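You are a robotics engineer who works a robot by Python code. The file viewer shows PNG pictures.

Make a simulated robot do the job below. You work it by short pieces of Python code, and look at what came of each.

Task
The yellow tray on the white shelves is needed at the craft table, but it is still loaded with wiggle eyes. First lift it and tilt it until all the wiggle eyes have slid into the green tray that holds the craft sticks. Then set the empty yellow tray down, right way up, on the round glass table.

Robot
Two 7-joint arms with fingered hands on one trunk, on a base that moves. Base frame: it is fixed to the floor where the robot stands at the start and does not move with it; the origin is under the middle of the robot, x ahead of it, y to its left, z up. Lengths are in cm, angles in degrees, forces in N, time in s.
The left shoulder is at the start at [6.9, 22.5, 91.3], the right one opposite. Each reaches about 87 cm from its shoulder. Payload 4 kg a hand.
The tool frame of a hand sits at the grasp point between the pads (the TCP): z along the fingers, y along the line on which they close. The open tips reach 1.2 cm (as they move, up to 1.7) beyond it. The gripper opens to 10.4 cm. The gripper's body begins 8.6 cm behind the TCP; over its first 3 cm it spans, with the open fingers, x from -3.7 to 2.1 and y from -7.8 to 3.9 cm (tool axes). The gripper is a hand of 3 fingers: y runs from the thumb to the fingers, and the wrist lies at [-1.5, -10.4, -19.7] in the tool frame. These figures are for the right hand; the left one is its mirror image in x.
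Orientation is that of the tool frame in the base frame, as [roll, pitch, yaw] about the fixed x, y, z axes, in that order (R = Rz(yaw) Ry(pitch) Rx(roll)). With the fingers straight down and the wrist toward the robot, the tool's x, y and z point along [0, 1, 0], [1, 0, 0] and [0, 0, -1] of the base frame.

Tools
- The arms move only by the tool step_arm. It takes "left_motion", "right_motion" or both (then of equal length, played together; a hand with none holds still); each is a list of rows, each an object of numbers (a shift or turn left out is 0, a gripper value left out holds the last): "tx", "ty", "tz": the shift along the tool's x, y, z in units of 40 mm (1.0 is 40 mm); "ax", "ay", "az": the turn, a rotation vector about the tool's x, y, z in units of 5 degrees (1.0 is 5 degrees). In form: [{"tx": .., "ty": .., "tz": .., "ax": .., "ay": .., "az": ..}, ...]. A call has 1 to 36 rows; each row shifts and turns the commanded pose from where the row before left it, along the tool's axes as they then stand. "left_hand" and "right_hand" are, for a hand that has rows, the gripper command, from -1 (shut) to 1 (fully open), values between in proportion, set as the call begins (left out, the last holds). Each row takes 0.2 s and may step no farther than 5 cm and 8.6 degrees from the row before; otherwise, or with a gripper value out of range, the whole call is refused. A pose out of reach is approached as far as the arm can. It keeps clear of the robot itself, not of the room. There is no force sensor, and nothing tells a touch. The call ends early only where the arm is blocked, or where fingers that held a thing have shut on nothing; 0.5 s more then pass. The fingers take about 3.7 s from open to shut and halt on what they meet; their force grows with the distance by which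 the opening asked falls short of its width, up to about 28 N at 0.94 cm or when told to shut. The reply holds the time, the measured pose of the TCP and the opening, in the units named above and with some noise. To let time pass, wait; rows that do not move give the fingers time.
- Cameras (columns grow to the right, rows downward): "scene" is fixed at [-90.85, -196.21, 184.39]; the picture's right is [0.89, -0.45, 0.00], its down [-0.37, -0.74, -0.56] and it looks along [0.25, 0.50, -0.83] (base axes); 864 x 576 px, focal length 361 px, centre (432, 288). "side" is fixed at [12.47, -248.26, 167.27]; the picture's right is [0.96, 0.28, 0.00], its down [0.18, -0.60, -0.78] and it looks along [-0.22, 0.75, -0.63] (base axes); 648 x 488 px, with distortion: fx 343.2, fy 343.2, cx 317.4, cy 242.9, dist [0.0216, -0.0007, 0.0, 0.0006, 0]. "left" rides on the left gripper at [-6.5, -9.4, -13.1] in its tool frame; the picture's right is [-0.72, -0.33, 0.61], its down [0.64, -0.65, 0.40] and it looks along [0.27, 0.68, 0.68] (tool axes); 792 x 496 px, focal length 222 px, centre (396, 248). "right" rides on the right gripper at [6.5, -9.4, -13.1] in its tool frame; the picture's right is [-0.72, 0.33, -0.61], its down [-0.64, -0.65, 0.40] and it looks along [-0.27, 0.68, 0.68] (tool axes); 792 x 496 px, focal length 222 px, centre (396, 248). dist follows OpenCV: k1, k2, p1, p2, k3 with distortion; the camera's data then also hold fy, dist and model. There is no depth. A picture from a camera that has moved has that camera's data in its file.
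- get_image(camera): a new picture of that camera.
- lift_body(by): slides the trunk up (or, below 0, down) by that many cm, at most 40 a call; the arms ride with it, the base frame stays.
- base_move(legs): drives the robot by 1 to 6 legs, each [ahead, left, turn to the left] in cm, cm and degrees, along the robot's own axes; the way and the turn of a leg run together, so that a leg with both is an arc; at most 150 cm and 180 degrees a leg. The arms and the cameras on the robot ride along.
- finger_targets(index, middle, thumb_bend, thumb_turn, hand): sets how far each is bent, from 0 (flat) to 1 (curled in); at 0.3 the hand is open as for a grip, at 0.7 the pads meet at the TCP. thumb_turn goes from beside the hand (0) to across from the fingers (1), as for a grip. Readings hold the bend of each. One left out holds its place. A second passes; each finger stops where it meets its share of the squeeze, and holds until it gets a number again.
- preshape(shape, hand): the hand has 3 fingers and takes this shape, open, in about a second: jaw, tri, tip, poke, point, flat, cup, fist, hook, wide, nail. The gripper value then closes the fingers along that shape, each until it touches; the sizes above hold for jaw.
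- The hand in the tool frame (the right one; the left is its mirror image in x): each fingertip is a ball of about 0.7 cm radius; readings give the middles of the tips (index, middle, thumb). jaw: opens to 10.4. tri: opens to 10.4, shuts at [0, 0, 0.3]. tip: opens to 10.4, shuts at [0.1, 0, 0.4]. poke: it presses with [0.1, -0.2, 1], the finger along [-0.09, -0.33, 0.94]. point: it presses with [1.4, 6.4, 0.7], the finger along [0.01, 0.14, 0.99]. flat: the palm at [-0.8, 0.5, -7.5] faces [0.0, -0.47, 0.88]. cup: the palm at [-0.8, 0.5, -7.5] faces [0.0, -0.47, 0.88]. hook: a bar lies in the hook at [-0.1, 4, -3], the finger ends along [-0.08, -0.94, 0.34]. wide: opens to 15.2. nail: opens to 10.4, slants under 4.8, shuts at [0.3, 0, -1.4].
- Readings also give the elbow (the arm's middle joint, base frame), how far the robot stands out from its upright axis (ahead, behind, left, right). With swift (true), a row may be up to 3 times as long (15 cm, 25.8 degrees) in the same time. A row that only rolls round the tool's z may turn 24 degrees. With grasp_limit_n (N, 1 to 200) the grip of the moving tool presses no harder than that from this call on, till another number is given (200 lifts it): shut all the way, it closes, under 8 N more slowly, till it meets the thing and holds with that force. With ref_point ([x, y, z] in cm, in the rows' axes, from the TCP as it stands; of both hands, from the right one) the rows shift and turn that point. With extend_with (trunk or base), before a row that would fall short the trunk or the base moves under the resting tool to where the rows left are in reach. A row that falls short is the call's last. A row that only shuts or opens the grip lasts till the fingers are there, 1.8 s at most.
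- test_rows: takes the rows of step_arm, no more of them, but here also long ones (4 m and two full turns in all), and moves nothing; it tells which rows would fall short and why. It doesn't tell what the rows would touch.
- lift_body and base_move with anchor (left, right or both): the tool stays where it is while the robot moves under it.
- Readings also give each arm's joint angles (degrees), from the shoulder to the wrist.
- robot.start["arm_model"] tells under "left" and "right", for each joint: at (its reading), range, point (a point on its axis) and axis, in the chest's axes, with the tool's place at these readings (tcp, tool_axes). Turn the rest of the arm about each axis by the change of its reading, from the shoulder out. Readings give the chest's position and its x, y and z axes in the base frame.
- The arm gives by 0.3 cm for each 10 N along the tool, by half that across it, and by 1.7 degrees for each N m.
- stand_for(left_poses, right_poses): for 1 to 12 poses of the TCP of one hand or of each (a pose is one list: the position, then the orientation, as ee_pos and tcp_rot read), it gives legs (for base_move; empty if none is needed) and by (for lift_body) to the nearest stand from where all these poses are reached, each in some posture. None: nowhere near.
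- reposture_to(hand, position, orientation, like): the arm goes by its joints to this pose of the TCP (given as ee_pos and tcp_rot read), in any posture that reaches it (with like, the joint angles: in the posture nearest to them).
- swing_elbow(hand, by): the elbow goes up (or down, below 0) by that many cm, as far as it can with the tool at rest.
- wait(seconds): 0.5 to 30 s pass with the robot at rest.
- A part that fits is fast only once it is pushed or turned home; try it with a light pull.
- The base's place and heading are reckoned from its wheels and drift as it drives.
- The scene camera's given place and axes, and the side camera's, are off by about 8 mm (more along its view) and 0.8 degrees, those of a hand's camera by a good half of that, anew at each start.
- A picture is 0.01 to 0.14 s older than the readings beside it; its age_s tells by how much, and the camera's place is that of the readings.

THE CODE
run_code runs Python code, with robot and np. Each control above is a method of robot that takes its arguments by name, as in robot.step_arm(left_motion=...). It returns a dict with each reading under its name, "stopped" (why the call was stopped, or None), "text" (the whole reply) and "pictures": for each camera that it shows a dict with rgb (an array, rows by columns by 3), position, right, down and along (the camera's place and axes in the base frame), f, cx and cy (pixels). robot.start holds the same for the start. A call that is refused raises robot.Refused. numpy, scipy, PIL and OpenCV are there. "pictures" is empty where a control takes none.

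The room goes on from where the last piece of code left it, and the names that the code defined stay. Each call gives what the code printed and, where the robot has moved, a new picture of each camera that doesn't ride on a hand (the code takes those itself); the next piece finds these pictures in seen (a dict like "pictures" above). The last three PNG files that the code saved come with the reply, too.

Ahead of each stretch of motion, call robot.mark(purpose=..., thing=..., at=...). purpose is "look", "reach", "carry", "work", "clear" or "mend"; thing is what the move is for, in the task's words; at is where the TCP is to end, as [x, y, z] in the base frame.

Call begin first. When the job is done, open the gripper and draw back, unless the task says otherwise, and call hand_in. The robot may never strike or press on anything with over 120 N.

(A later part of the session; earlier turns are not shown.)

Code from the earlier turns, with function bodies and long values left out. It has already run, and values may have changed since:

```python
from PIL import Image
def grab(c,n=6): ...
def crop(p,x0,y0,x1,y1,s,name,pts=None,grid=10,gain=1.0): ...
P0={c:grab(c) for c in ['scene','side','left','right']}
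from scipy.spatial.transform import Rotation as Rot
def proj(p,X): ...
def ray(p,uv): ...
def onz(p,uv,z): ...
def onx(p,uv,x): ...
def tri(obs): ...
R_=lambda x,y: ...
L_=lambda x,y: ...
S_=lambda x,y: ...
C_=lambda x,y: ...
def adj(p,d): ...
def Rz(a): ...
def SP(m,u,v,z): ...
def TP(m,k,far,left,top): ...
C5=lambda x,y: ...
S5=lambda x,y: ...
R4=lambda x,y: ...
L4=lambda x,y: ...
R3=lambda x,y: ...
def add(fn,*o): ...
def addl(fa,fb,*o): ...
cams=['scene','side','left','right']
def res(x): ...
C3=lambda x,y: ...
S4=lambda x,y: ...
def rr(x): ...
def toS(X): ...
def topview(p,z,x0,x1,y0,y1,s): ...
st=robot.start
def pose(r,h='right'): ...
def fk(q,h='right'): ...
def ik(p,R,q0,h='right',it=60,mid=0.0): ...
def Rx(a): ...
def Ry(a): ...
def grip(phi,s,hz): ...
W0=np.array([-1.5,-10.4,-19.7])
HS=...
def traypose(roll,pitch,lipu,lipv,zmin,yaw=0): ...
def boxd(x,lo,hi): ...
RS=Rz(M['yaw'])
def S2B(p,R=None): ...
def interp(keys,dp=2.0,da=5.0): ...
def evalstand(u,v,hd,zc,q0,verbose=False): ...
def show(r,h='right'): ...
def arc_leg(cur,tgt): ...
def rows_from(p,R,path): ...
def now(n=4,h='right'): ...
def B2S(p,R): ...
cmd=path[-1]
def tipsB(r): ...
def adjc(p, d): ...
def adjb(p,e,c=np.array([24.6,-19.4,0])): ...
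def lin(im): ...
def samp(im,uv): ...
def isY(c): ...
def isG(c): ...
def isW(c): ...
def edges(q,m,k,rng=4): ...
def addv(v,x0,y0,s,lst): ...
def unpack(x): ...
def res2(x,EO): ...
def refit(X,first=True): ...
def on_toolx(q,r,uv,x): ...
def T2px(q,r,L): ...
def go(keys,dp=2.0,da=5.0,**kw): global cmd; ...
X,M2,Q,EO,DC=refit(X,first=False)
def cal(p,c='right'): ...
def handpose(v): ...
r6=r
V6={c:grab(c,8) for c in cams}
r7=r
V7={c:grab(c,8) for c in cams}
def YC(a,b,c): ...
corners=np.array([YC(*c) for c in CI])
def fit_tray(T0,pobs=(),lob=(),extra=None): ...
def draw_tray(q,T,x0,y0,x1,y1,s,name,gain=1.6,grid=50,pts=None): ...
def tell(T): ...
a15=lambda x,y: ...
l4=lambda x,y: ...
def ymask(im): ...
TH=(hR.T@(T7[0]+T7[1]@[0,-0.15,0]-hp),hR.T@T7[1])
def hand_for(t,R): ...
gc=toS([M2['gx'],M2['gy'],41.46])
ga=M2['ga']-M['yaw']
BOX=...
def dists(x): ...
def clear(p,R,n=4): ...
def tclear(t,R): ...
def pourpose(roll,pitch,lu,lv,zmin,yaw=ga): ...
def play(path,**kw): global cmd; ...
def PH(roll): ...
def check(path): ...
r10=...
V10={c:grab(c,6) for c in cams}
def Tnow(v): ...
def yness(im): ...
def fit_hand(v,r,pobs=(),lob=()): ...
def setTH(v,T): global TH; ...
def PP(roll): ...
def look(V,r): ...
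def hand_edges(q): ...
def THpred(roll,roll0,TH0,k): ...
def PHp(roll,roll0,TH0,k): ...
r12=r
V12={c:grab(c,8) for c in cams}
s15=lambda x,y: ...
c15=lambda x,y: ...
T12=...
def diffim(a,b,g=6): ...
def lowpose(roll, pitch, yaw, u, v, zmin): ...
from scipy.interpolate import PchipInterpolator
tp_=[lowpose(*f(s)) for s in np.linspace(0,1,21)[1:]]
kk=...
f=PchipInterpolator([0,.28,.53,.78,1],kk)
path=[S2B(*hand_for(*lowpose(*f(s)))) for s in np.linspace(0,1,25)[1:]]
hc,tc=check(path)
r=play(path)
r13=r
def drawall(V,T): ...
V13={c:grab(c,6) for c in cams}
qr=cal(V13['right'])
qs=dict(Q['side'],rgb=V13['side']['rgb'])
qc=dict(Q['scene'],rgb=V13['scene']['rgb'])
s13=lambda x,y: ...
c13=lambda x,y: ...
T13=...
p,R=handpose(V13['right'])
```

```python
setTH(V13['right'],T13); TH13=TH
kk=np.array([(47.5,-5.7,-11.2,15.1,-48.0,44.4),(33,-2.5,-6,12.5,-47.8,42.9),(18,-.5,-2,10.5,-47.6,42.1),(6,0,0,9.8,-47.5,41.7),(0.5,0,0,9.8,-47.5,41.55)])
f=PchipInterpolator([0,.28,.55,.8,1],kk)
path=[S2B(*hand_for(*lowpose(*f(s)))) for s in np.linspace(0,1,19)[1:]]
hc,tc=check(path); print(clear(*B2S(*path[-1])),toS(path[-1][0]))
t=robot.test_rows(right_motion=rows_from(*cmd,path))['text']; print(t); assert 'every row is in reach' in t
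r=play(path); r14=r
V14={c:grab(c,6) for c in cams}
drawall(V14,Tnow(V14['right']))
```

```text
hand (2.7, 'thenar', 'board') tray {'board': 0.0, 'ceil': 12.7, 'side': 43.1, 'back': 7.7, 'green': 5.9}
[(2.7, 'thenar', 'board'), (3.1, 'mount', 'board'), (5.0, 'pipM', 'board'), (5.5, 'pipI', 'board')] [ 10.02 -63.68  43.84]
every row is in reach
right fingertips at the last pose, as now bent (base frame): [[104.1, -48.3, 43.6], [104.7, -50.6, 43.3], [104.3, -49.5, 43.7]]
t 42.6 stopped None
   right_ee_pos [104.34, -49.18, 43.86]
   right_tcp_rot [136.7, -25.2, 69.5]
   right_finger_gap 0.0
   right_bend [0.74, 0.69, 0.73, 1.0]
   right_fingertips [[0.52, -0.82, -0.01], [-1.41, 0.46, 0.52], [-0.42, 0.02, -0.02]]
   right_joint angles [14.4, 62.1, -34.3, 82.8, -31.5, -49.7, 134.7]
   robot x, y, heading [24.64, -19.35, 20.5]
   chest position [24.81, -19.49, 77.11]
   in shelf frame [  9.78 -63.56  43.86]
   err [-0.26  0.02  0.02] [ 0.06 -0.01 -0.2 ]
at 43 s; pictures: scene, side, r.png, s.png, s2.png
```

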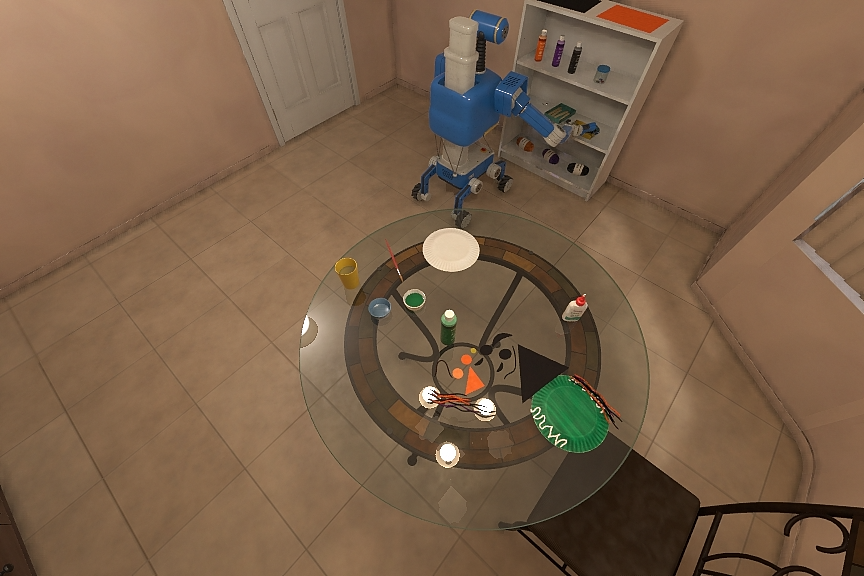

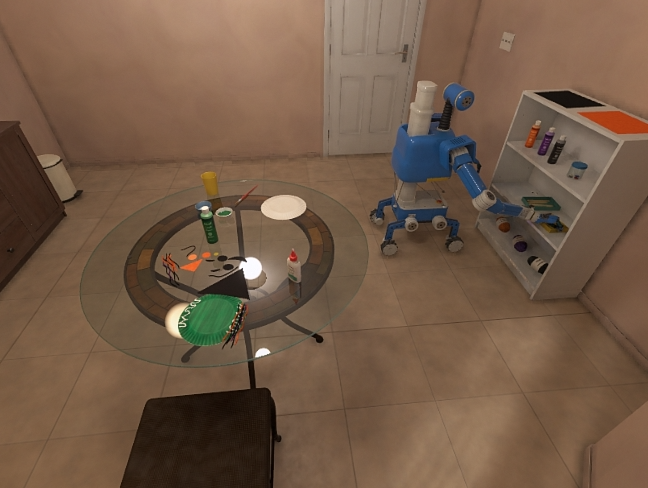

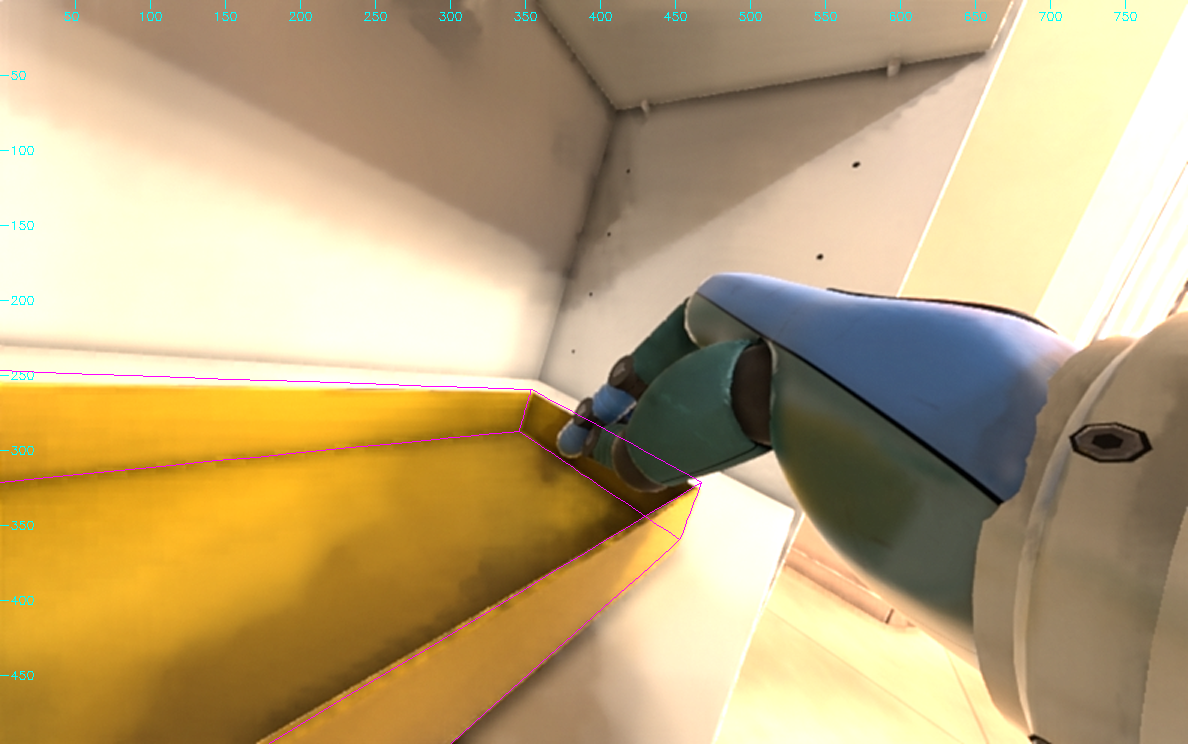

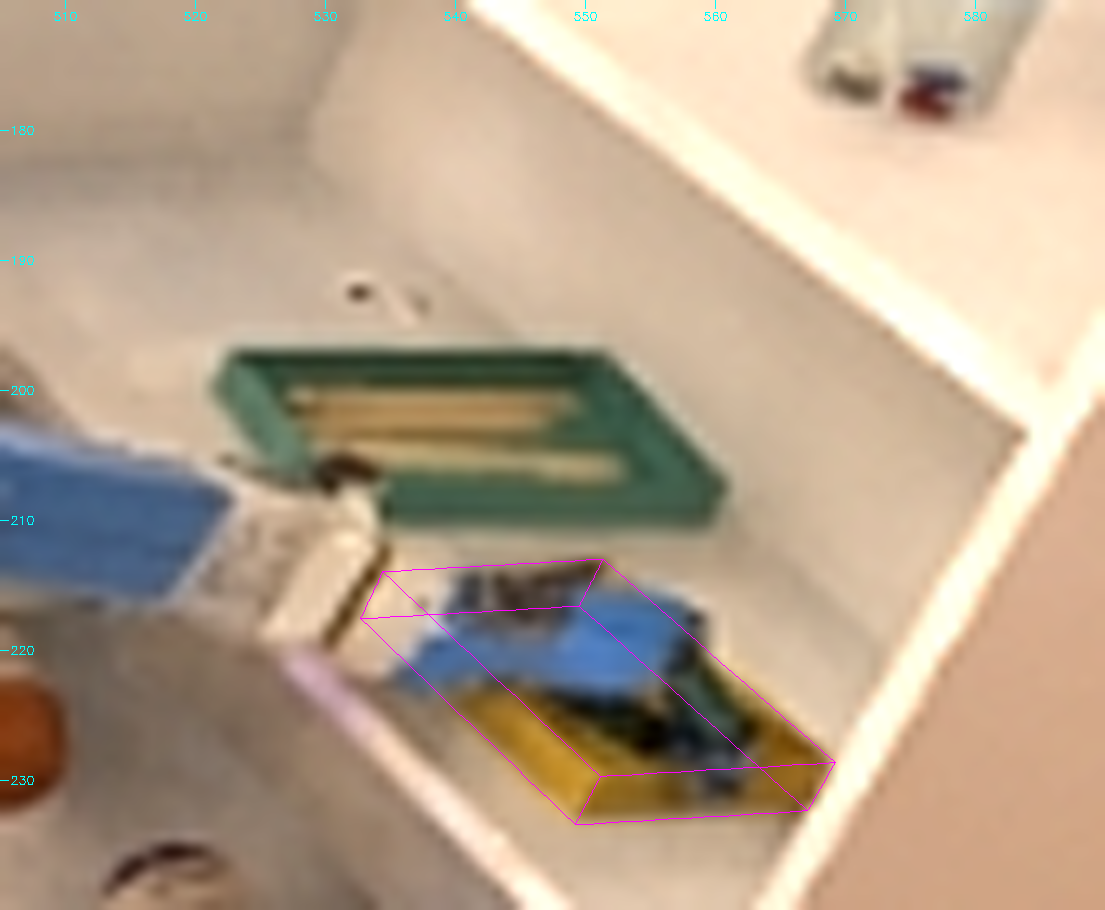

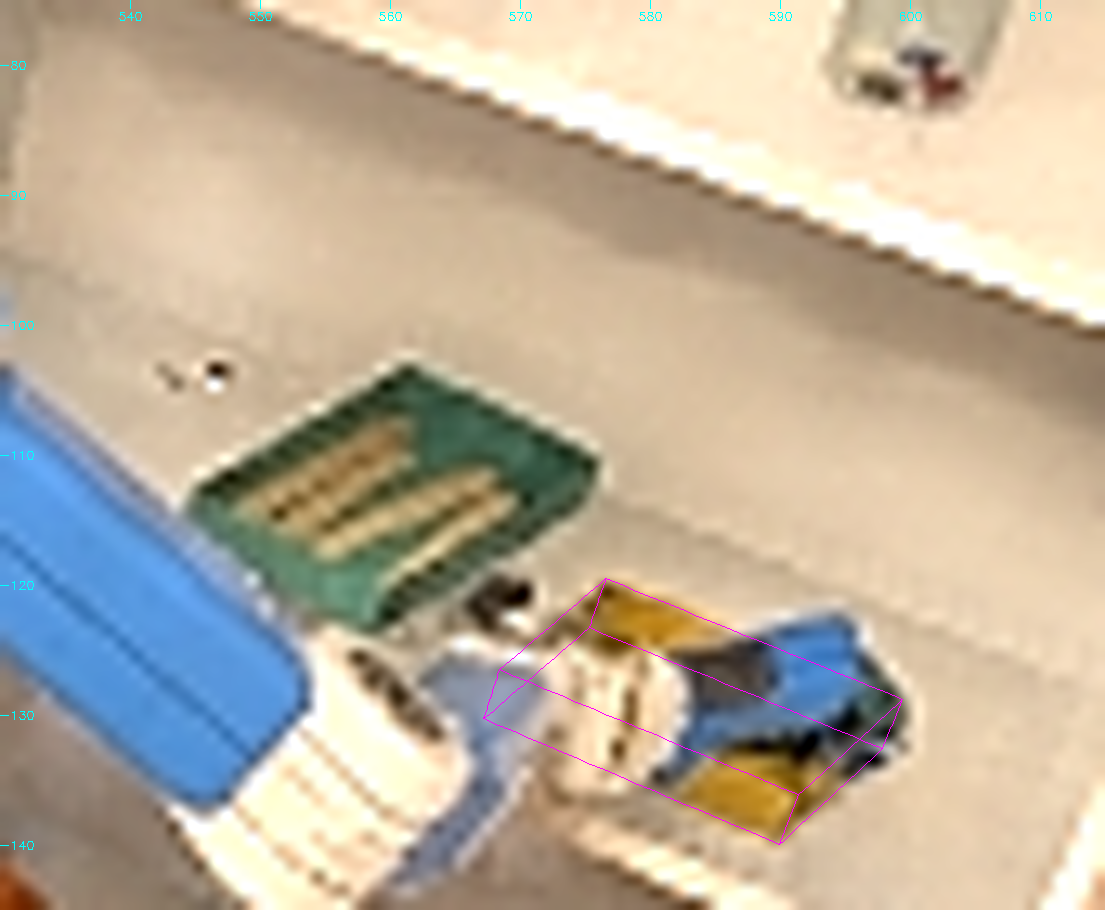

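```python
robot.mark(purpose='mend',thing='yellow tray, let go to gather the spilled wiggle eyes',at=[float(v) for v in S2B([5,-60,50])])
r=robot.finger_targets(middle=0.55,thumb_bend=0.68,hand='right'); show(r)
p0,R0=B2S(*cmd)
r=go([S2B(p0+[-0.2,0.3,2.5],R0),S2B(p0+[-2.5,2.5,7],R0)],dp=1.4); r15=r
V15={c:grab(c,6) for c in cams}
crop(V15['right'],0,0,792,496,1.5,'r.png',gain=1.6,grid=50)
crop(V15['side'],505,170,590,240,13,'s.png',gain=2)
crop(V15['scene'],530,75,615,145,13,'s2.png',gain=2)
```

```text
t 43.6 stopped None
   right_ee_pos [104.42, -49.17, 43.77]
   right_tcp_rot [136.7, -25.2, 69.6]
   right_finger_gap 0.0
   right_bend [0.75, 0.55, 0.68, 1.0]
   right_fingertips [[0.39, -1.44, -0.29], [-1.2, 2.64, 0.44], [-0.69, -1.03, 0.2]]
   right_joint angles [14.5, 62.0, -34.3, 82.6, -31.6, -49.6, 134.7]
   robot x, y, heading [24.64, -19.35, 20.5]
   chest position [24.8, -19.49, 77.11]
   in shelf frame [  9.86 -63.58  43.77]
t 45.2 stopped None
   right_ee_pos [101.16, -47.75, 50.94]
   right_tcp_rot [136.7, -25.2, 69.6]
   right_finger_gap 0.0
   right_bend [0.76, 0.55, 0.68, 1.0]
   right_fingertips [[0.39, -1.44, -0.29], [-1.17, 2.56, 0.42], [-0.69, -1.03, 0.2]]
   right_joint angles [11.4, 72.4, -32.0, 100.1, -20.9, -58.8, 129.5]
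   robot x, y, heading [24.64, -19.35, 20.5]
   chest position [24.78, -19.48, 77.12]
   in shelf frame [  7.34 -61.08  50.94]
   err [-0.21  0.03  0.1 ] [ 0.06 -0.01 -0.1 ]
at 45 s; pictures: scene, side, r.png, s.png, s2.png
```

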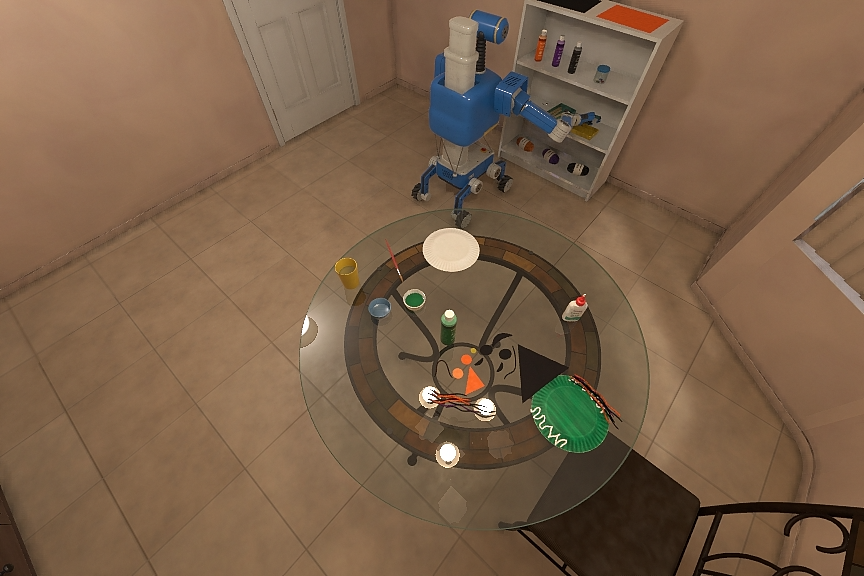

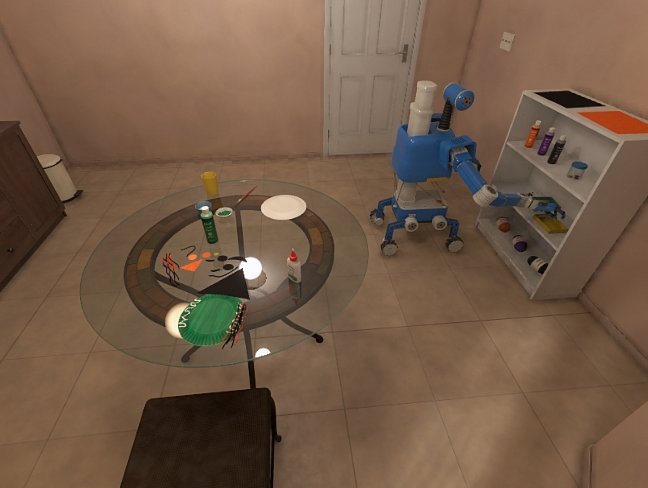

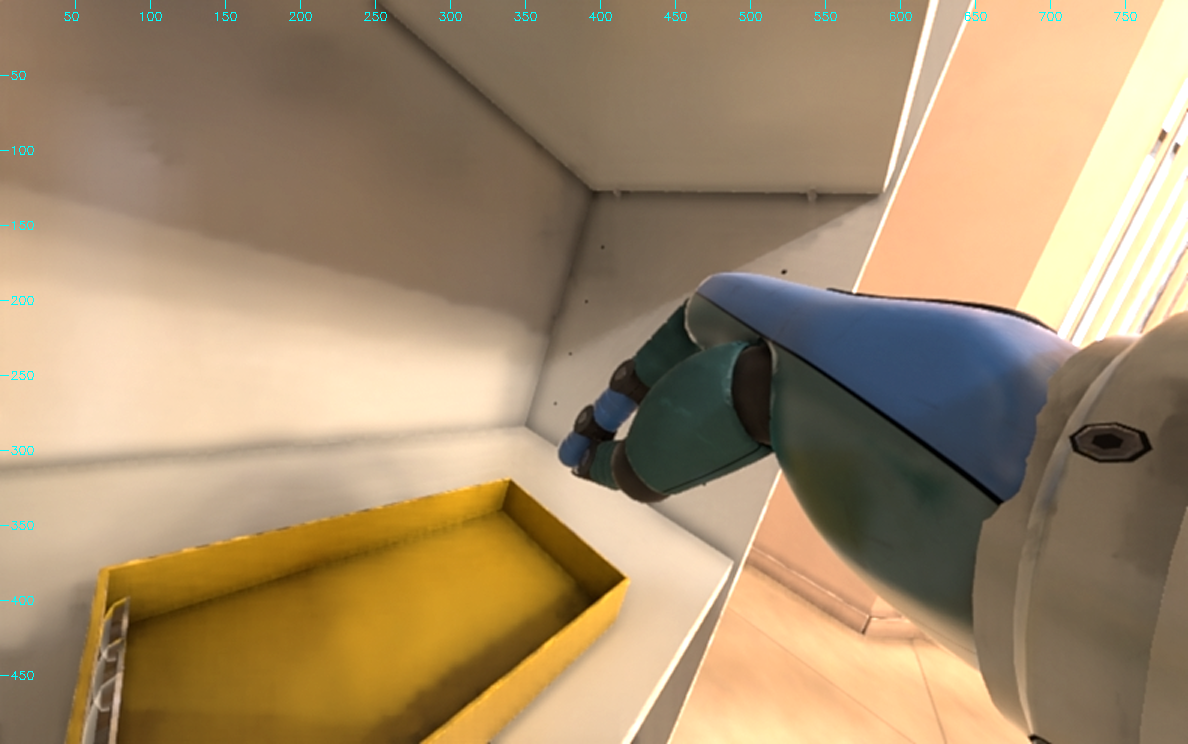

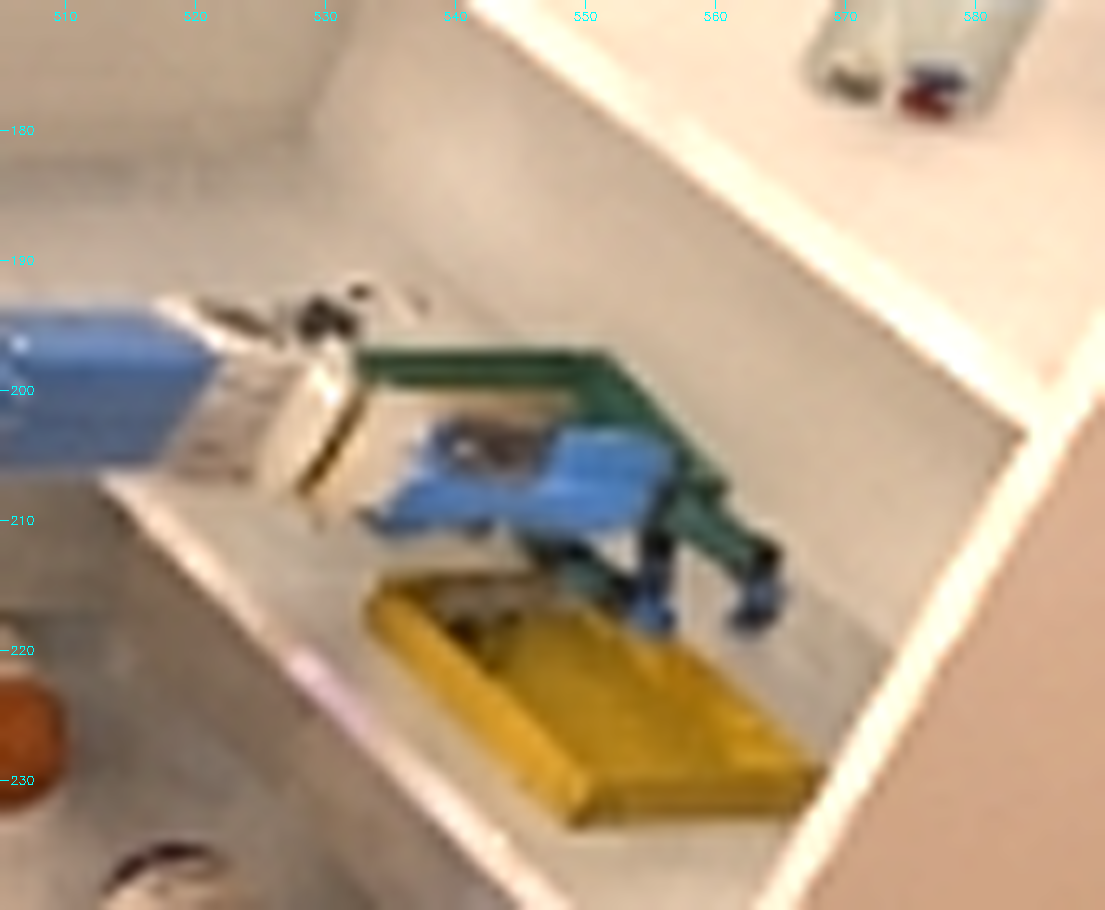

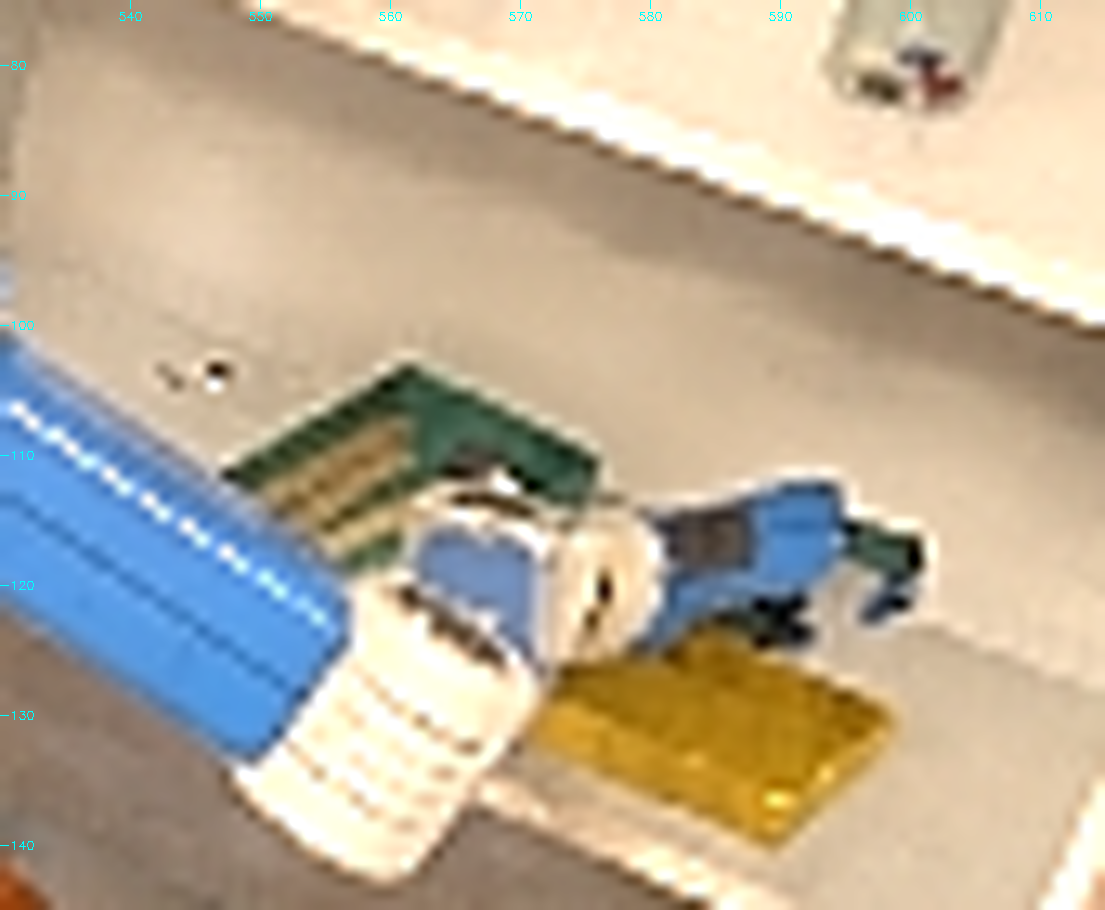

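```python
def cyl(c,a,r,h0,h1,n=24):
    a=a/np.linalg.norm(a); e1=np.cross(a,[.3,.5,.8]); e1/=np.linalg.norm(e1); e2=np.cross(a,e1); t=np.linspace(0,2*np.pi,n,endpoint=False)
    ring=r*(np.cos(t)[:,None]*e1+np.sin(t)[:,None]*e2); return np.vstack([c+a*h0+ring,c+a*h1+ring])
def armB(r,q=None):
    c=np.array(r['chest position']); C=np.array(r['chest axes']).T; p,R,P,A=fk(r['right_joint angles'] if q is None else q)
    return c+C@p,C@R,c+P@C.T,A@C.T
def wristpts(r):
    p,R,P,A=armB(r); return cyl(P[5],A[5],3.7,-4.3,4.3)
a=[crop(adjc(P0['scene'],DC['scene']),478,60,518,100,10,'s.png',gain=1.6,pts=proj(adjc(P0['scene'],DC['scene']),wristpts(st))),
   crop(adjc(P0['side'],DC['side']),438,120,478,160,10,'s.png',gain=1.6,pts=proj(adjc(P0['side'],DC['side']),wristpts(st))),
   crop(V7['side'],490,148,530,188,10,'s.png',gain=1.6,pts=proj(Q['side'],wristpts(r7)))]
b=[crop(V12['side'],495,165,535,205,10,'s.png',gain=1.6,pts=proj(Q['side'],wristpts(r12))),crop(V10['side'],500,160,540,200,10,'s.png',gain=1.6,pts=proj(Q['side'],wristpts(r10))),crop(V15['scene'],550,100,590,140,10,'s.png',gain=1.6,pts=proj(Q['scene'],wristpts(r15)))]
Image.fromarray(np.vstack([np.hstack(a),np.hstack(b)])).save('s.png')
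crop(V6['left'],340,0,580,160,4,'l.png',gain=1.6,pts=proj(cal(V6['left'],'left'),wristpts(r6)))
crop(V15['right'],30,360,170,496,7,'r.png',gain=2.2)
```

```text
at 45 s; pictures: s.png, l.png, r.png
```

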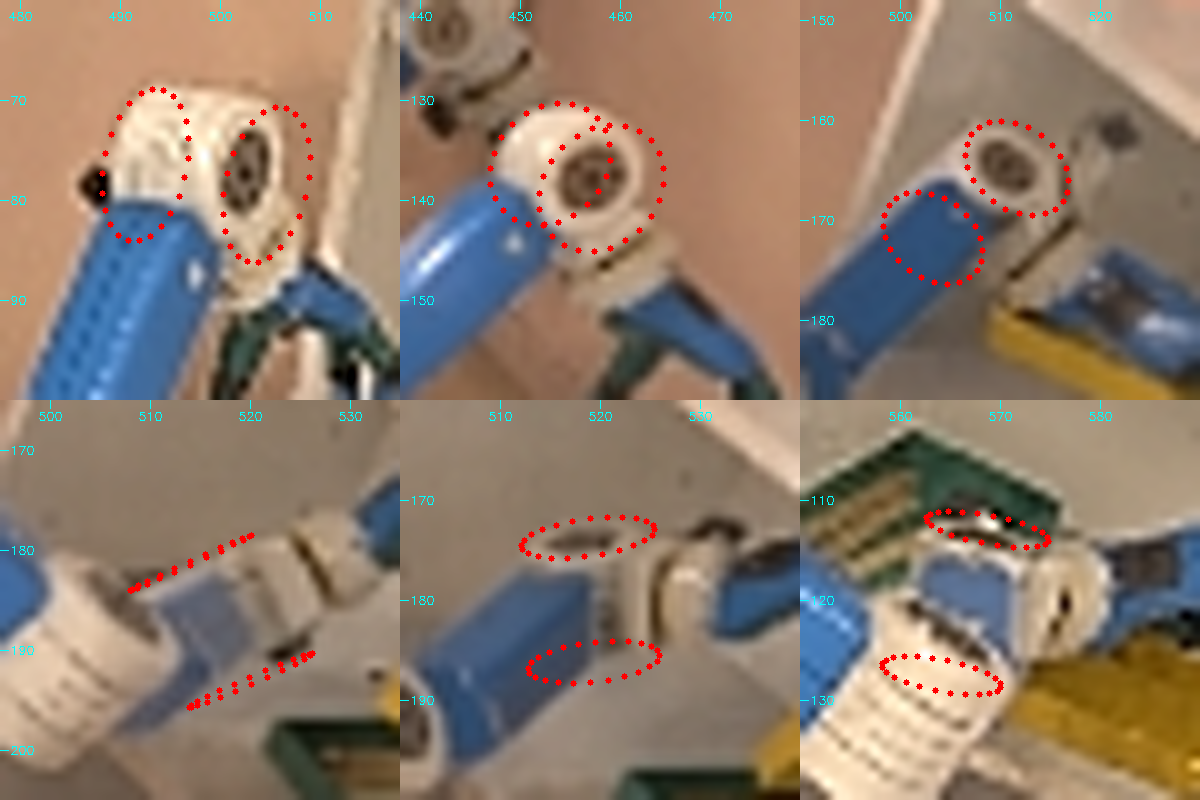

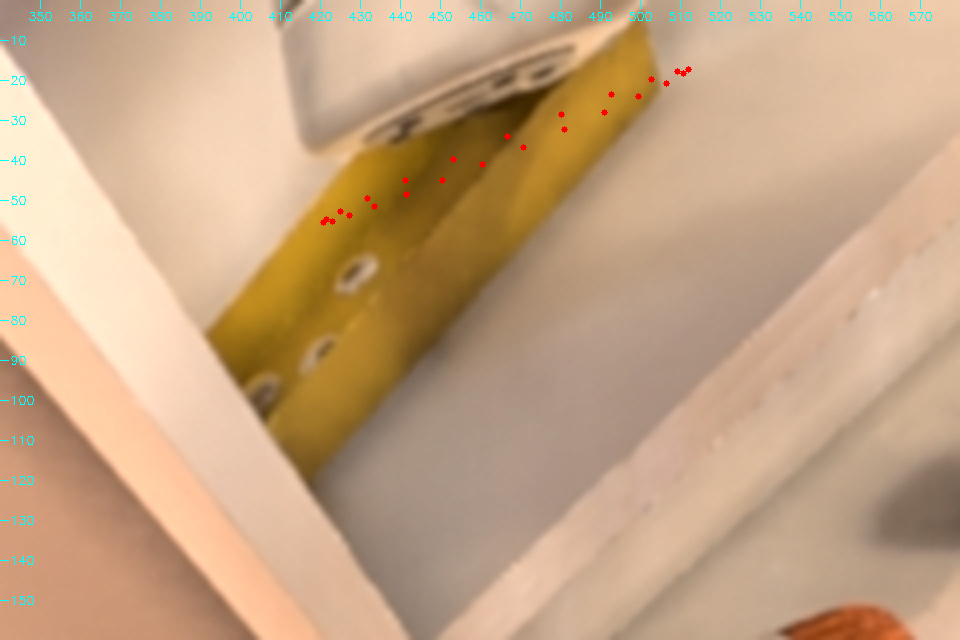

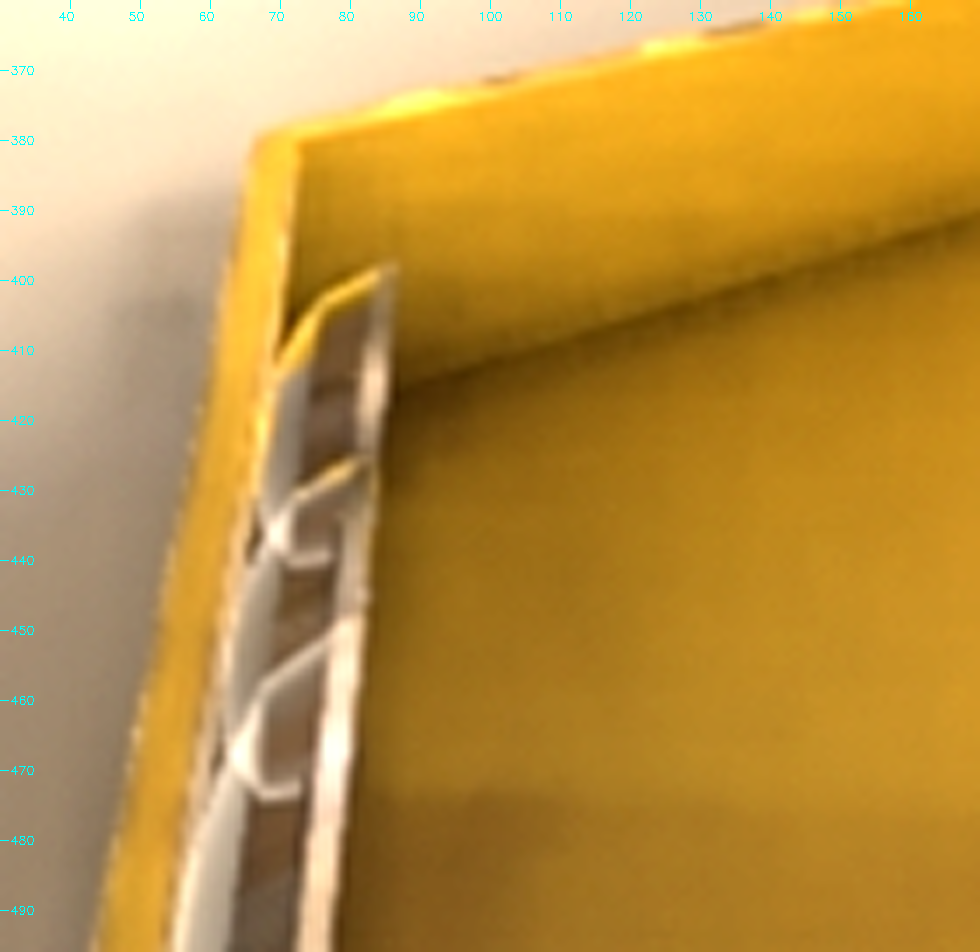

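```python
def boxdv(X,lo,hi):
    d=np.maximum(np.array(lo)-X,X-np.array(hi)); return np.linalg.norm(np.maximum(d,0),axis=1)+np.minimum(d.max(1),0)
BOX['rside']=([0,-80,0],[29,-78,106])
def envd(X,r=0):
    X=np.atleast_2d(X); d={b:(boxdv(X,lo,hi)-r).min() for b,(lo,hi) in BOX.items()}; d['green']=(boxdv((X-gc)@Rz(ga),[-9.5,-6.45,-5],[9.5,6.45,2.73])-r).min(); return d
def armclear(q,ch,C,n=3,hand=None):
    p,R,P,A=fk(q); p=ch+C@p; R=C@R; P=ch+P@C.T; A=A@C.T
    parts={'wrist':(cyl(P[5],A[5],3.6,-3.6,3.6,16),0),'wr2':(cyl(P[5],A[5],3.6,-1.2,1.2,16),0),'mount':(cyl(P[5],A[6],4.0,3,9.3,16),0),'fore':(np.linspace(P[4],P[5]-A[4]*5,10),4.4),'elbow':(P[3],6.5),'cam':(p+R@HS['cam'][0],2.3),'lens':(p+R@HS['lens'][0],1)}
    for k,(c,r) in (hand or {}).items(): parts[k]=(p+R@np.array(c),r)
    return sorted((round(float(d),1),k,b) for k,(X,r) in parts.items() for b,d in envd(X,r).items())[:n]
def simulate(keysS,q,ch,C=np.eye(3),hand=None,start=None,verbose=True):
    if start is None: p,R,_,_=fk(q); start=(ch+C@p,C@R)
    prev=start; worst=[]
    for k in keysS:
        w=[]
        for p,R in interp([prev,k],2,5):
            q,e=ik(C.T@(p-ch),C.T@R,q); w+=armclear(q,ch,C,3,hand)
        w=sorted(w); seen_=set(); w=[x for x in w if (x[1:] not in seen_ and not seen_.add(x[1:]))][:3]; worst+=w
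        prev=k
        if verbose: print(k[0],'q',np.round(q),'e%.3f'%e,w)
    return q,min(worst)
def Rdown(yaw=0,lean=0,back=0): # yaw: direction thumb->fingers from u; lean: wrist toward tool +x
    return Rz(yaw)@np.array([[0,1,0],[1,0,0],[0,0,-1.]]).T@Ry(-lean)@Rx(back)
ch0=toS(r15['chest position']); C0=RS.T@np.array(r15['chest axes']).T; q=np.array(r15['right_joint angles'])
HN={'mcpM':([-1.6,3.1,-6.5],1.2),'mcpI':([1.3,2.6,-6.8],1.2),'pipI':([.8,5.3,-3.5],1),'pipM':([-1.5,3,-2.3],1)}
q,_=simulate([(np.array([2,-54,48.]),Rdown(0)),(np.array([3,-32,46.5]),Rdown(15)),(np.array([5,-19,44.5]),Rdown(45))],q,ch0,C0,HN)
ch1=ch0+[12,0,0]
qa,_=simulate([(np.array([21.3,-17.5,42.3]),Rdown(51)),(np.array([23.5,-19.3,42.3]),Rdown(78,6)),(np.array([6,-20,44]),Rdown(20)),(np.array([5,-26,46.3]),Rdown(0)),(np.array([8,-55,46.3]),Rdown(0))],q,ch1,C0,HN)
HW={'mcpM':([-1.6,3.1,-6.5],1.2),'mcpI':([1.3,2.6,-6.8],1.2),'pipM':([-1.5,6.6,-4],1)}
def B2hand(t,R,lean,off): return t+R@np.array([0,off,1.6]),R@Rdown(0,lean)
def pourR(roll,pitch,lu,lv,zmin,yaw):  # right end down; lu,lv: middle of the lip in the green tray's axes
    R=Rz(yaw)@Ry(pitch)@Rx(roll); lip=R@YC(0,-1,1); l=gc+Rz(ga)@[lu,lv,0]
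    return np.array([l[0]-lip[0],l[1]-lip[1],zmin-(corners@R.T)[:,2].min()]),R
for lean,off in [(10,0),(20,0),(10,3)]:
    print(lean,off)
    ks=[(np.array([9.8,-56,41.5]),np.eye(3)),(np.array([4,-50,45.3]),np.eye(3)),(np.array([4,-28,45.3]),np.eye(3))]+[pourR(*a) for a in [(15,-12,-3,2,44.8,-7),(45,-15,-3,2,44.7,-7),(70,-8,-3,2,44.6,-7),(90,0,-2.5,2,44.6,-7),(110,7,-2.5,2,44.6,-7),(125,14,-2.5,2,44.6,-7),(140,24,-2.5,2,44.8,-7)]]
    simulate([B2hand(*k,lean,off) for k in ks],qa,ch1,C0,HW)
```

```text
[  2. -54.  48.] q [ 47.  93. -68.  98.  76. -31.  28.] e0.000 [(4.4, 'wrist', 'ceil'), (5.2, 'mount', 'ceil'), (5.5, 'wr2', 'ceil')]
[  3.  -32.   46.5] q [ 52.  75. -67. 112.  53. -46.  47.] e0.000 [(3.6, 'wrist', 'ceil'), (3.8, 'pipM', 'green'), (4.8, 'pipI', 'green')]
[  5.  -19.   44.5] q [ 61.  58. -73.  99.  70. -40.  13.] e0.000 [(2.5, 'wrist', 'ceil'), (3.0, 'fore', 'ceil'), (3.0, 'pipM', 'green')]
[ 21.3 -17.5  42.3] q [ 63.  49. -74.  84.  83. -39.  -7.] e0.000 [(-1.6, 'fore', 'ceil'), (1.0, 'elbow', 'ceil'), (2.1, 'mcpM', 'back')]
[ 23.5 -19.3  42.3] q [ 61.  44. -67.  68. 104. -50. -58.] e0.000 [(-0.3, 'fore', 'ceil'), (0.5, 'elbow', 'ceil'), (1.2, 'mount', 'back')]
[  6 -20  44] q [ 47.  63. -68. 128.  33. -62.  64.] e0.000 [(-1.2, 'fore', 'ceil'), (1.2, 'elbow', 'ceil'), (2.4, 'pipM', 'board')]
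[  5.  -26.   46.3] q [ 44.  70. -63. 134.  32. -74.  80.] e0.000 [(2.9, 'pipM', 'green'), (3.5, 'wrist', 'ceil'), (4.1, 'fore', 'ceil')]
[  8.  -55.   46.3] q [ 38. 101. -67. 107.  70. -23.  35.] e0.000 [(1.2, 'wrist', 'ceil'), (2.3, 'wr2', 'ceil'), (2.7, 'fore', 'ceil')]
10 0
[  9.8 -56.   43.1] q [ 37.  94. -66. 105.  48. -32.  48.] e0.000 [(2.2, 'wrist', 'ceil'), (2.7, 'fore', 'ceil'), (3.6, 'wr2', 'ceil')]
[  4.  -50.   46.9] q [ 34. 104. -63. 125.  39. -39.  63.] e0.000 [(2.7, 'wrist', 'ceil'), (3.4, 'fore', 'ceil'), (4.7, 'wr2', 'ceil')]
[  4.  -28.   46.9] q [ 45.  68. -64. 136.  30. -85.  76.] e0.000 [(3.6, 'wrist', 'ceil'), (4.5, 'fore', 'ceil'), (5.1, 'mount', 'ceil')]
[ 15.22 -23.1   49.6 ] q [ 47.  59. -59. 122.  22. -74.  83.] e0.000 [(-0.1, 'wrist', 'ceil'), (0.7, 'fore', 'ceil'), (1.9, 'wr2', 'ceil')]
[ 13.91 -24.62  52.99] q [ 29.  74. -45. 124.  23. -34.  95.] e0.000 [(-0.2, 'wrist', 'ceil'), (0.7, 'fore', 'ceil'), (1.9, 'wr2', 'ceil')]
[ 13.85 -27.45  53.77] q [ 28.  81. -52. 112.  37.   2. 100.] e0.000 [(2.1, 'wrist', 'ceil'), (2.8, 'cam', 'ceil'), (3.3, 'fore', 'ceil')]
[ 15.05 -30.44  53.05] q [ 35.  78. -66.  98.  39.  28. 116.] e0.000 [(3.8, 'cam', 'ceil'), (5.7, 'pipM', 'back'), (5.8, 'fore', 'ceil')]
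[ 15.7  -33.5   53.54] q [ 32.  73. -67.  87.  44.  44. 128.] e0.000 [(3.7, 'wrist', 'board'), (4.7, 'mount', 'board'), (4.7, 'wr2', 'board')]
[ 16.25 -35.68  53.29] q [ 29.  69. -66.  82.  50.  51. 136.] e0.000 [(0.4, 'wrist', 'board'), (1.2, 'wr2', 'board'), (1.5, 'mount', 'board')]
[ 16.76 -37.59  52.81] q [ 25.  67. -64.  84.  60.  52. 142.] e0.000 [(-0.4, 'wr2', 'board'), (-0.3, 'mount', 'board'), (-0.2, 'wrist', 'board')]
20 0
[  9.8 -56.   43.1] q [ 37.  92. -66. 109.  35. -43.  53.] e0.000 [(1.5, 'wrist', 'ceil'), (2.6, 'fore', 'ceil'), (3.1, 'wr2', 'ceil')]
[  4.  -50.   46.9] q [ 35.  99. -63. 128.  31. -53.  63.] e0.000 [(3.5, 'wrist', 'ceil'), (3.8, 'fore', 'ceil'), (5.5, 'mount', 'ceil')]
[  4.  -28.   46.9] q [ 48.  61. -66. 135.  26. -98.  72.] e0.000 [(4.3, 'wrist', 'ceil'), (4.6, 'fore', 'ceil'), (5.5, 'mount', 'ceil')]
[ 15.22 -23.1   49.6 ] q [ 50.  54. -60. 120.  20. -86.  79.] e0.000 [(-0.3, 'wrist', 'ceil'), (0.5, 'fore', 'ceil'), (1.6, 'wr2', 'ceil')]
[ 13.91 -24.62  52.99] q [ 33.  71. -46. 127.  24. -49.  90.] e0.000 [(-0.6, 'wrist', 'ceil'), (0.2, 'fore', 'ceil'), (1.3, 'wr2', 'ceil')]
[ 13.85 -27.45  53.77] q [ 29.  81. -49. 117.  45. -11.  89.] e0.000 [(0.4, 'wrist', 'ceil'), (1.7, 'cam', 'ceil'), (1.8, 'fore', 'ceil')]
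[ 15.05 -30.44  53.05] q [ 51.  83. -84. 102.  50.  22. 105.] e0.000 [(2.1, 'cam', 'ceil'), (3.3, 'fore', 'ceil'), (4.0, 'wrist', 'ceil')]
[ 15.7  -33.5   53.54] q [ 49.  79. -87.  91.  51.  42. 121.] e0.000 [(4.7, 'cam', 'ceil'), (4.7, 'fore', 'ceil'), (5.3, 'pipM', 'back')]
[ 16.25 -35.68  53.29] q [ 45.  75. -87.  85.  57.  52. 131.] e0.000 [(3.4, 'wrist', 'board'), (4.1, 'pipM', 'green'), (4.2, 'mcpM', 'green')]
[ 16.76 -37.59  52.81] q [ 41.  73. -86.  84.  65.  55. 139.] e0.000 [(1.2, 'wrist', 'board'), (1.6, 'wr2', 'board'), (1.8, 'mount', 'board')]
10 3
[  9.8 -53.   43.1] q [ 37.  93. -65. 109.  43. -36.  53.] e0.000 [(1.7, 'wrist', 'ceil'), (2.6, 'fore', 'ceil'), (3.2, 'wr2', 'ceil')]
[  4.  -47.   46.9] q [ 35. 101. -62. 128.  37. -45.  65.] e0.000 [(2.8, 'wrist', 'ceil'), (3.4, 'fore', 'ceil'), (4.9, 'wr2', 'ceil')]
[  4.  -25.   46.9] q [ 47.  62. -65. 135.  29. -90.  77.] e0.000 [(3.7, 'wrist', 'ceil'), (4.3, 'fore', 'ceil'), (5.1, 'mount', 'ceil')]
[ 15.42 -20.2   50.36] q [ 49.  55. -59. 121.  22. -78.  84.] e0.000 [(-0.8, 'wrist', 'ceil'), (0.0, 'fore', 'ceil'), (1.2, 'wr2', 'ceil')]
[ 13.63 -22.45  55.04] q [ 32.  72. -44. 127.  25. -40.  95.] e0.000 [(-0.9, 'wrist', 'ceil'), (-0.1, 'fore', 'ceil'), (1.0, 'wr2', 'ceil')]
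[ 13.59 -26.38  56.56] q [ 29.  82. -49. 116.  43.  -1.  98.] e0.000 [(0.4, 'cam', 'ceil'), (0.4, 'wrist', 'ceil'), (1.9, 'fore', 'ceil')]
[ 15.05 -30.44  56.05] q [ 39.  82. -69. 101.  43.  27. 116.] e0.000 [(0.9, 'cam', 'ceil'), (3.3, 'lens', 'ceil'), (3.5, 'fore', 'ceil')]
[ 15.91 -34.56  56.34] q [ 36.  77. -71.  90.  47.  45. 129.] e0.000 [(4.2, 'cam', 'ceil'), (5.1, 'pipM', 'back'), (6.2, 'fore', 'ceil')]
[ 16.63 -37.46  55.67] q [ 33.  73. -71.  84.  53.  53. 138.] e0.000 [(2.7, 'wrist', 'board'), (3.5, 'wr2', 'board'), (3.9, 'mount', 'board')]
[ 17.26 -39.96  54.57] q [ 29.  71. -69.  84.  63.  54. 144.] e0.000 [(0.6, 'wrist', 'board'), (1.0, 'wr2', 'board'), (1.4, 'mount', 'board')]
at 45 s; pictures: none, as the robot has not moved
```

```python
print('elbow now',toS(r15['right_elbow']))
def swing(q,dz):
    q=np.array(q,float); p0,R0,P,_=fk(q); z0=P[3][2]
    for i in range(200):
        pc,Rc,P,A=fk(q); J=np.vstack([np.cross(A,pc-P).T/20,A.T]); n=np.linalg.svd(J)[2][-1]
        g=fk(q+n)[2][3][2]-P[3][2]
        if abs(g)<0.01 or (P[3][2]-z0)/dz>=1: break
        q,_=ik(p0,R0,q+n*np.sign(g*dz)*1.5)
    return q,P[3][2]-z0
q,dz=swing(r15['right_joint angles'],-17); print(q,dz,ch0+C0@fk(q)[2][3])
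q,_=simulate([(np.array([2,-54,48.]),Rdown(0)),(np.array([3,-32,46.5]),Rdown(15)),(np.array([5,-19,44.5]),Rdown(45))],q,ch0,C0,HN)
qa,_=simulate([(np.array([21.3,-17.5,42.3]),Rdown(51)),(np.array([23.5,-19.3,42.3]),Rdown(78,6)),(np.array([6,-20,44]),Rdown(20)),(np.array([5,-26,46.3]),Rdown(0)),(np.array([7,-55,46.0]),Rdown(0))],q,ch1,C0,HN)
def lowR(roll,pitch,u,v,zmin,yaw):  # u,v: middle of the lip
    R=Rz(yaw)@Ry(pitch)@Rx(roll); lip=R@YC(0,-1,1)
    return np.array([u-lip[0],v-lip[1],zmin-(corners@R.T)[:,2].min()]),R
for lean,off in [(18,0),(25,-1)]:
    print(lean,off)
    ks=[(np.array([9.8,-56,41.5]),np.eye(3))]+[lowR(*a) for a in [(15,-3,7,-61,42.2,0),(35,-6,6.5,-55,42.3,0),(55,-6,7,-47,43.5,-2),(70,-4,9,-40,44.7,-4),(82,0,13,-34,44.7,-7),(92,3,14.5,-31.5,44.6,-7),(110,9,14.5,-31.5,44.6,-7),(125,15,14.5,-31.5,44.6,-7),(140,24,14.5,-31.5,45.5,-7)]]
    simulate([B2hand(*k,lean,off) for k in ks],qa,ch1,C0,HW)
```

```text
elbow now [-40.86 -59.27  66.75]
[  3.18  29.49  12.11  99.57 -23.64 -40.76  76.15] -17.047166843352294 [-42.36 -45.85  49.84]
[  2. -54.  48.] q [ 13.  77. -18.  97.  67. -51.  18.] e0.000 [(4.7, 'wrist', 'ceil'), (5.2, 'mount', 'ceil'), (5.5, 'wr2', 'ceil')]
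[  3.  -32.   46.5] q [ 28.  60. -32. 110.  48. -64.  30.] e0.000 [(3.5, 'wrist', 'ceil'), (3.8, 'pipM', 'green'), (4.8, 'pipI', 'green')]
[  5.  -19.   44.5] q [ 41.  46. -43.  98.  60. -59.   2.] e0.000 [(2.7, 'wrist', 'ceil'), (3.0, 'pipM', 'green'), (3.5, 'wr2', 'ceil')]
[ 21.3 -17.5  42.3] q [ 46.  40. -45.  83.  67. -56. -13.] e0.000 [(2.1, 'mcpM', 'back'), (2.1, 'pipM', 'board'), (2.4, 'pipM', 'back')]
[ 23.5 -19.3  42.3] q [ 51.  37. -44.  68.  86. -62. -56.] e0.000 [(1.2, 'mount', 'back'), (1.5, 'pipM', 'back'), (1.6, 'mcpM', 'back')]
[  6 -20  44] q [ 25.  50. -41. 127.  31. -75.  42.] e0.000 [(2.4, 'pipM', 'board'), (2.7, 'mcpM', 'back'), (2.7, 'pipM', 'back')]
[  5.  -26.   46.3] q [ 20.  53. -34. 133.  26. -86.  57.] e0.000 [(2.8, 'wrist', 'ceil'), (2.9, 'pipM', 'green'), (4.4, 'pipM', 'board')]
[  7. -55.  46.] q [ -8.  84.  -8. 106.  67. -42.  22.] e0.000 [(2.0, 'wrist', 'ceil'), (3.0, 'wr2', 'ceil'), (3.3, 'pipM', 'green')]
18 0
[  9.8 -56.   43.1] q [  5.  76. -20. 106.  38. -54.  30.] e0.000 [(2.3, 'wrist', 'ceil'), (3.3, 'wr2', 'ceil'), (4.8, 'fore', 'ceil')]
[  6.94 -52.54  46.22] q [ -9.  84.  -8. 113.  54. -43.  32.] e0.000 [(2.6, 'wrist', 'ceil'), (4.0, 'wr2', 'ceil'), (5.2, 'fore', 'ceil')]
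[  6.09 -47.42  49.  ] q [-17.  85.   0. 113.  80. -31.  22.] e0.000 [(2.7, 'wrist', 'ceil'), (3.8, 'wr2', 'ceil'), (4.8, 'mount', 'ceil')]
[  6.55 -41.19  51.87] q [-15.  77.   2. 114.  99. -32.  16.] e0.000 [(4.2, 'wrist', 'ceil'), (4.4, 'wr2', 'ceil'), (4.5, 'mount', 'ceil')]
[  8.75 -36.    53.55] q [ -6.  70.  -4. 112. 105. -33.  19.] e0.000 [(3.0, 'cam', 'ceil'), (3.8, 'wrist', 'ceil'), (4.5, 'wr2', 'ceil')]
[ 13.28 -31.7   53.29] q [  5.  61. -12. 105. 105. -31.  25.] e0.000 [(2.2, 'cam', 'ceil'), (3.9, 'wrist', 'ceil'), (4.5, 'lens', 'ceil')]
[ 15.04 -30.71  53.36] q [  7.  53. -11.  99. 113. -35.  20.] e0.000 [(3.2, 'cam', 'ceil'), (5.7, 'lens', 'ceil'), (5.8, 'pipM', 'back')]
[ 15.57 -33.45  53.69] q [  5.  44.  -4.  90. 127. -43.  15.] e0.000 [(4.9, 'cam', 'ceil'), (5.5, 'pipM', 'back'), (5.9, 'pipM', 'green')]
[ 15.97 -35.61  53.35] q [  4.  38.  -0.  84. 134. -46.  17.] e0.000 [(3.6, 'wrist', 'board'), (3.9, 'fore', 'board'), (3.9, 'mount', 'board')]
[ 16.35 -37.5   53.51] q [  1.  35.   1.  85. 140. -41.  25.] e0.000 [(1.1, 'wrist', 'board'), (2.0, 'mount', 'board'), (2.5, 'pipM', 'green')]
25 -1
[  9.8 -57.   43.1] q [  6.  75. -22. 107.  30. -58.  31.] e0.000 [(2.2, 'wrist', 'ceil'), (3.2, 'wr2', 'ceil'), (4.8, 'fore', 'ceil')]
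[  6.96 -53.51  45.96] q [ -7.  83. -10. 114.  45. -47.  36.] e0.000 [(2.9, 'wrist', 'ceil'), (4.5, 'wr2', 'ceil'), (5.6, 'fore', 'ceil')]
[  6.15 -48.24  48.43] q [-16.  86.  -2. 116.  67. -34.  31.] e0.000 [(2.7, 'wrist', 'ceil'), (4.1, 'wr2', 'ceil'), (4.7, 'mount', 'ceil')]
[  6.61 -41.77  51.06] q [-14.  81.  -1. 116.  88. -30.  25.] e0.000 [(3.3, 'wrist', 'ceil'), (4.0, 'wr2', 'ceil'), (4.3, 'mount', 'ceil')]
[  8.79 -36.35  52.61] q [ -5.  73.  -6. 114.  95. -31.  27.] e0.000 [(3.0, 'cam', 'ceil'), (3.5, 'wrist', 'ceil'), (3.8, 'wr2', 'ceil')]
[ 13.27 -31.84  52.3 ] q [  6.  64. -15. 107.  95. -31.  32.] e0.000 [(2.1, 'cam', 'ceil'), (3.5, 'wrist', 'ceil'), (4.1, 'wr2', 'ceil')]
[ 15.   -30.67  52.36] q [  8.  56. -13. 101. 104. -34.  26.] e0.000 [(2.9, 'cam', 'ceil'), (5.5, 'lens', 'ceil'), (5.5, 'wrist', 'ceil')]
[ 15.47 -33.1   52.77] q [  6.  47.  -6.  91. 121. -42.  18.] e0.000 [(4.3, 'cam', 'ceil'), (5.4, 'pipM', 'green'), (5.5, 'pipM', 'back')]
[ 15.83 -35.02  52.56] q [  4.  40.  -2.  85. 129. -46.  18.] e0.000 [(3.6, 'pipM', 'green'), (3.8, 'mcpM', 'green'), (4.9, 'mount', 'board')]
[ 16.18 -36.71  52.92] q [  2.  37.  -0.  85. 135. -42.  27.] e0.000 [(2.3, 'pipM', 'green'), (2.7, 'wrist', 'board'), (2.8, 'mcpM', 'green')]
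at 45 s; pictures: none, as the robot has not moved
```

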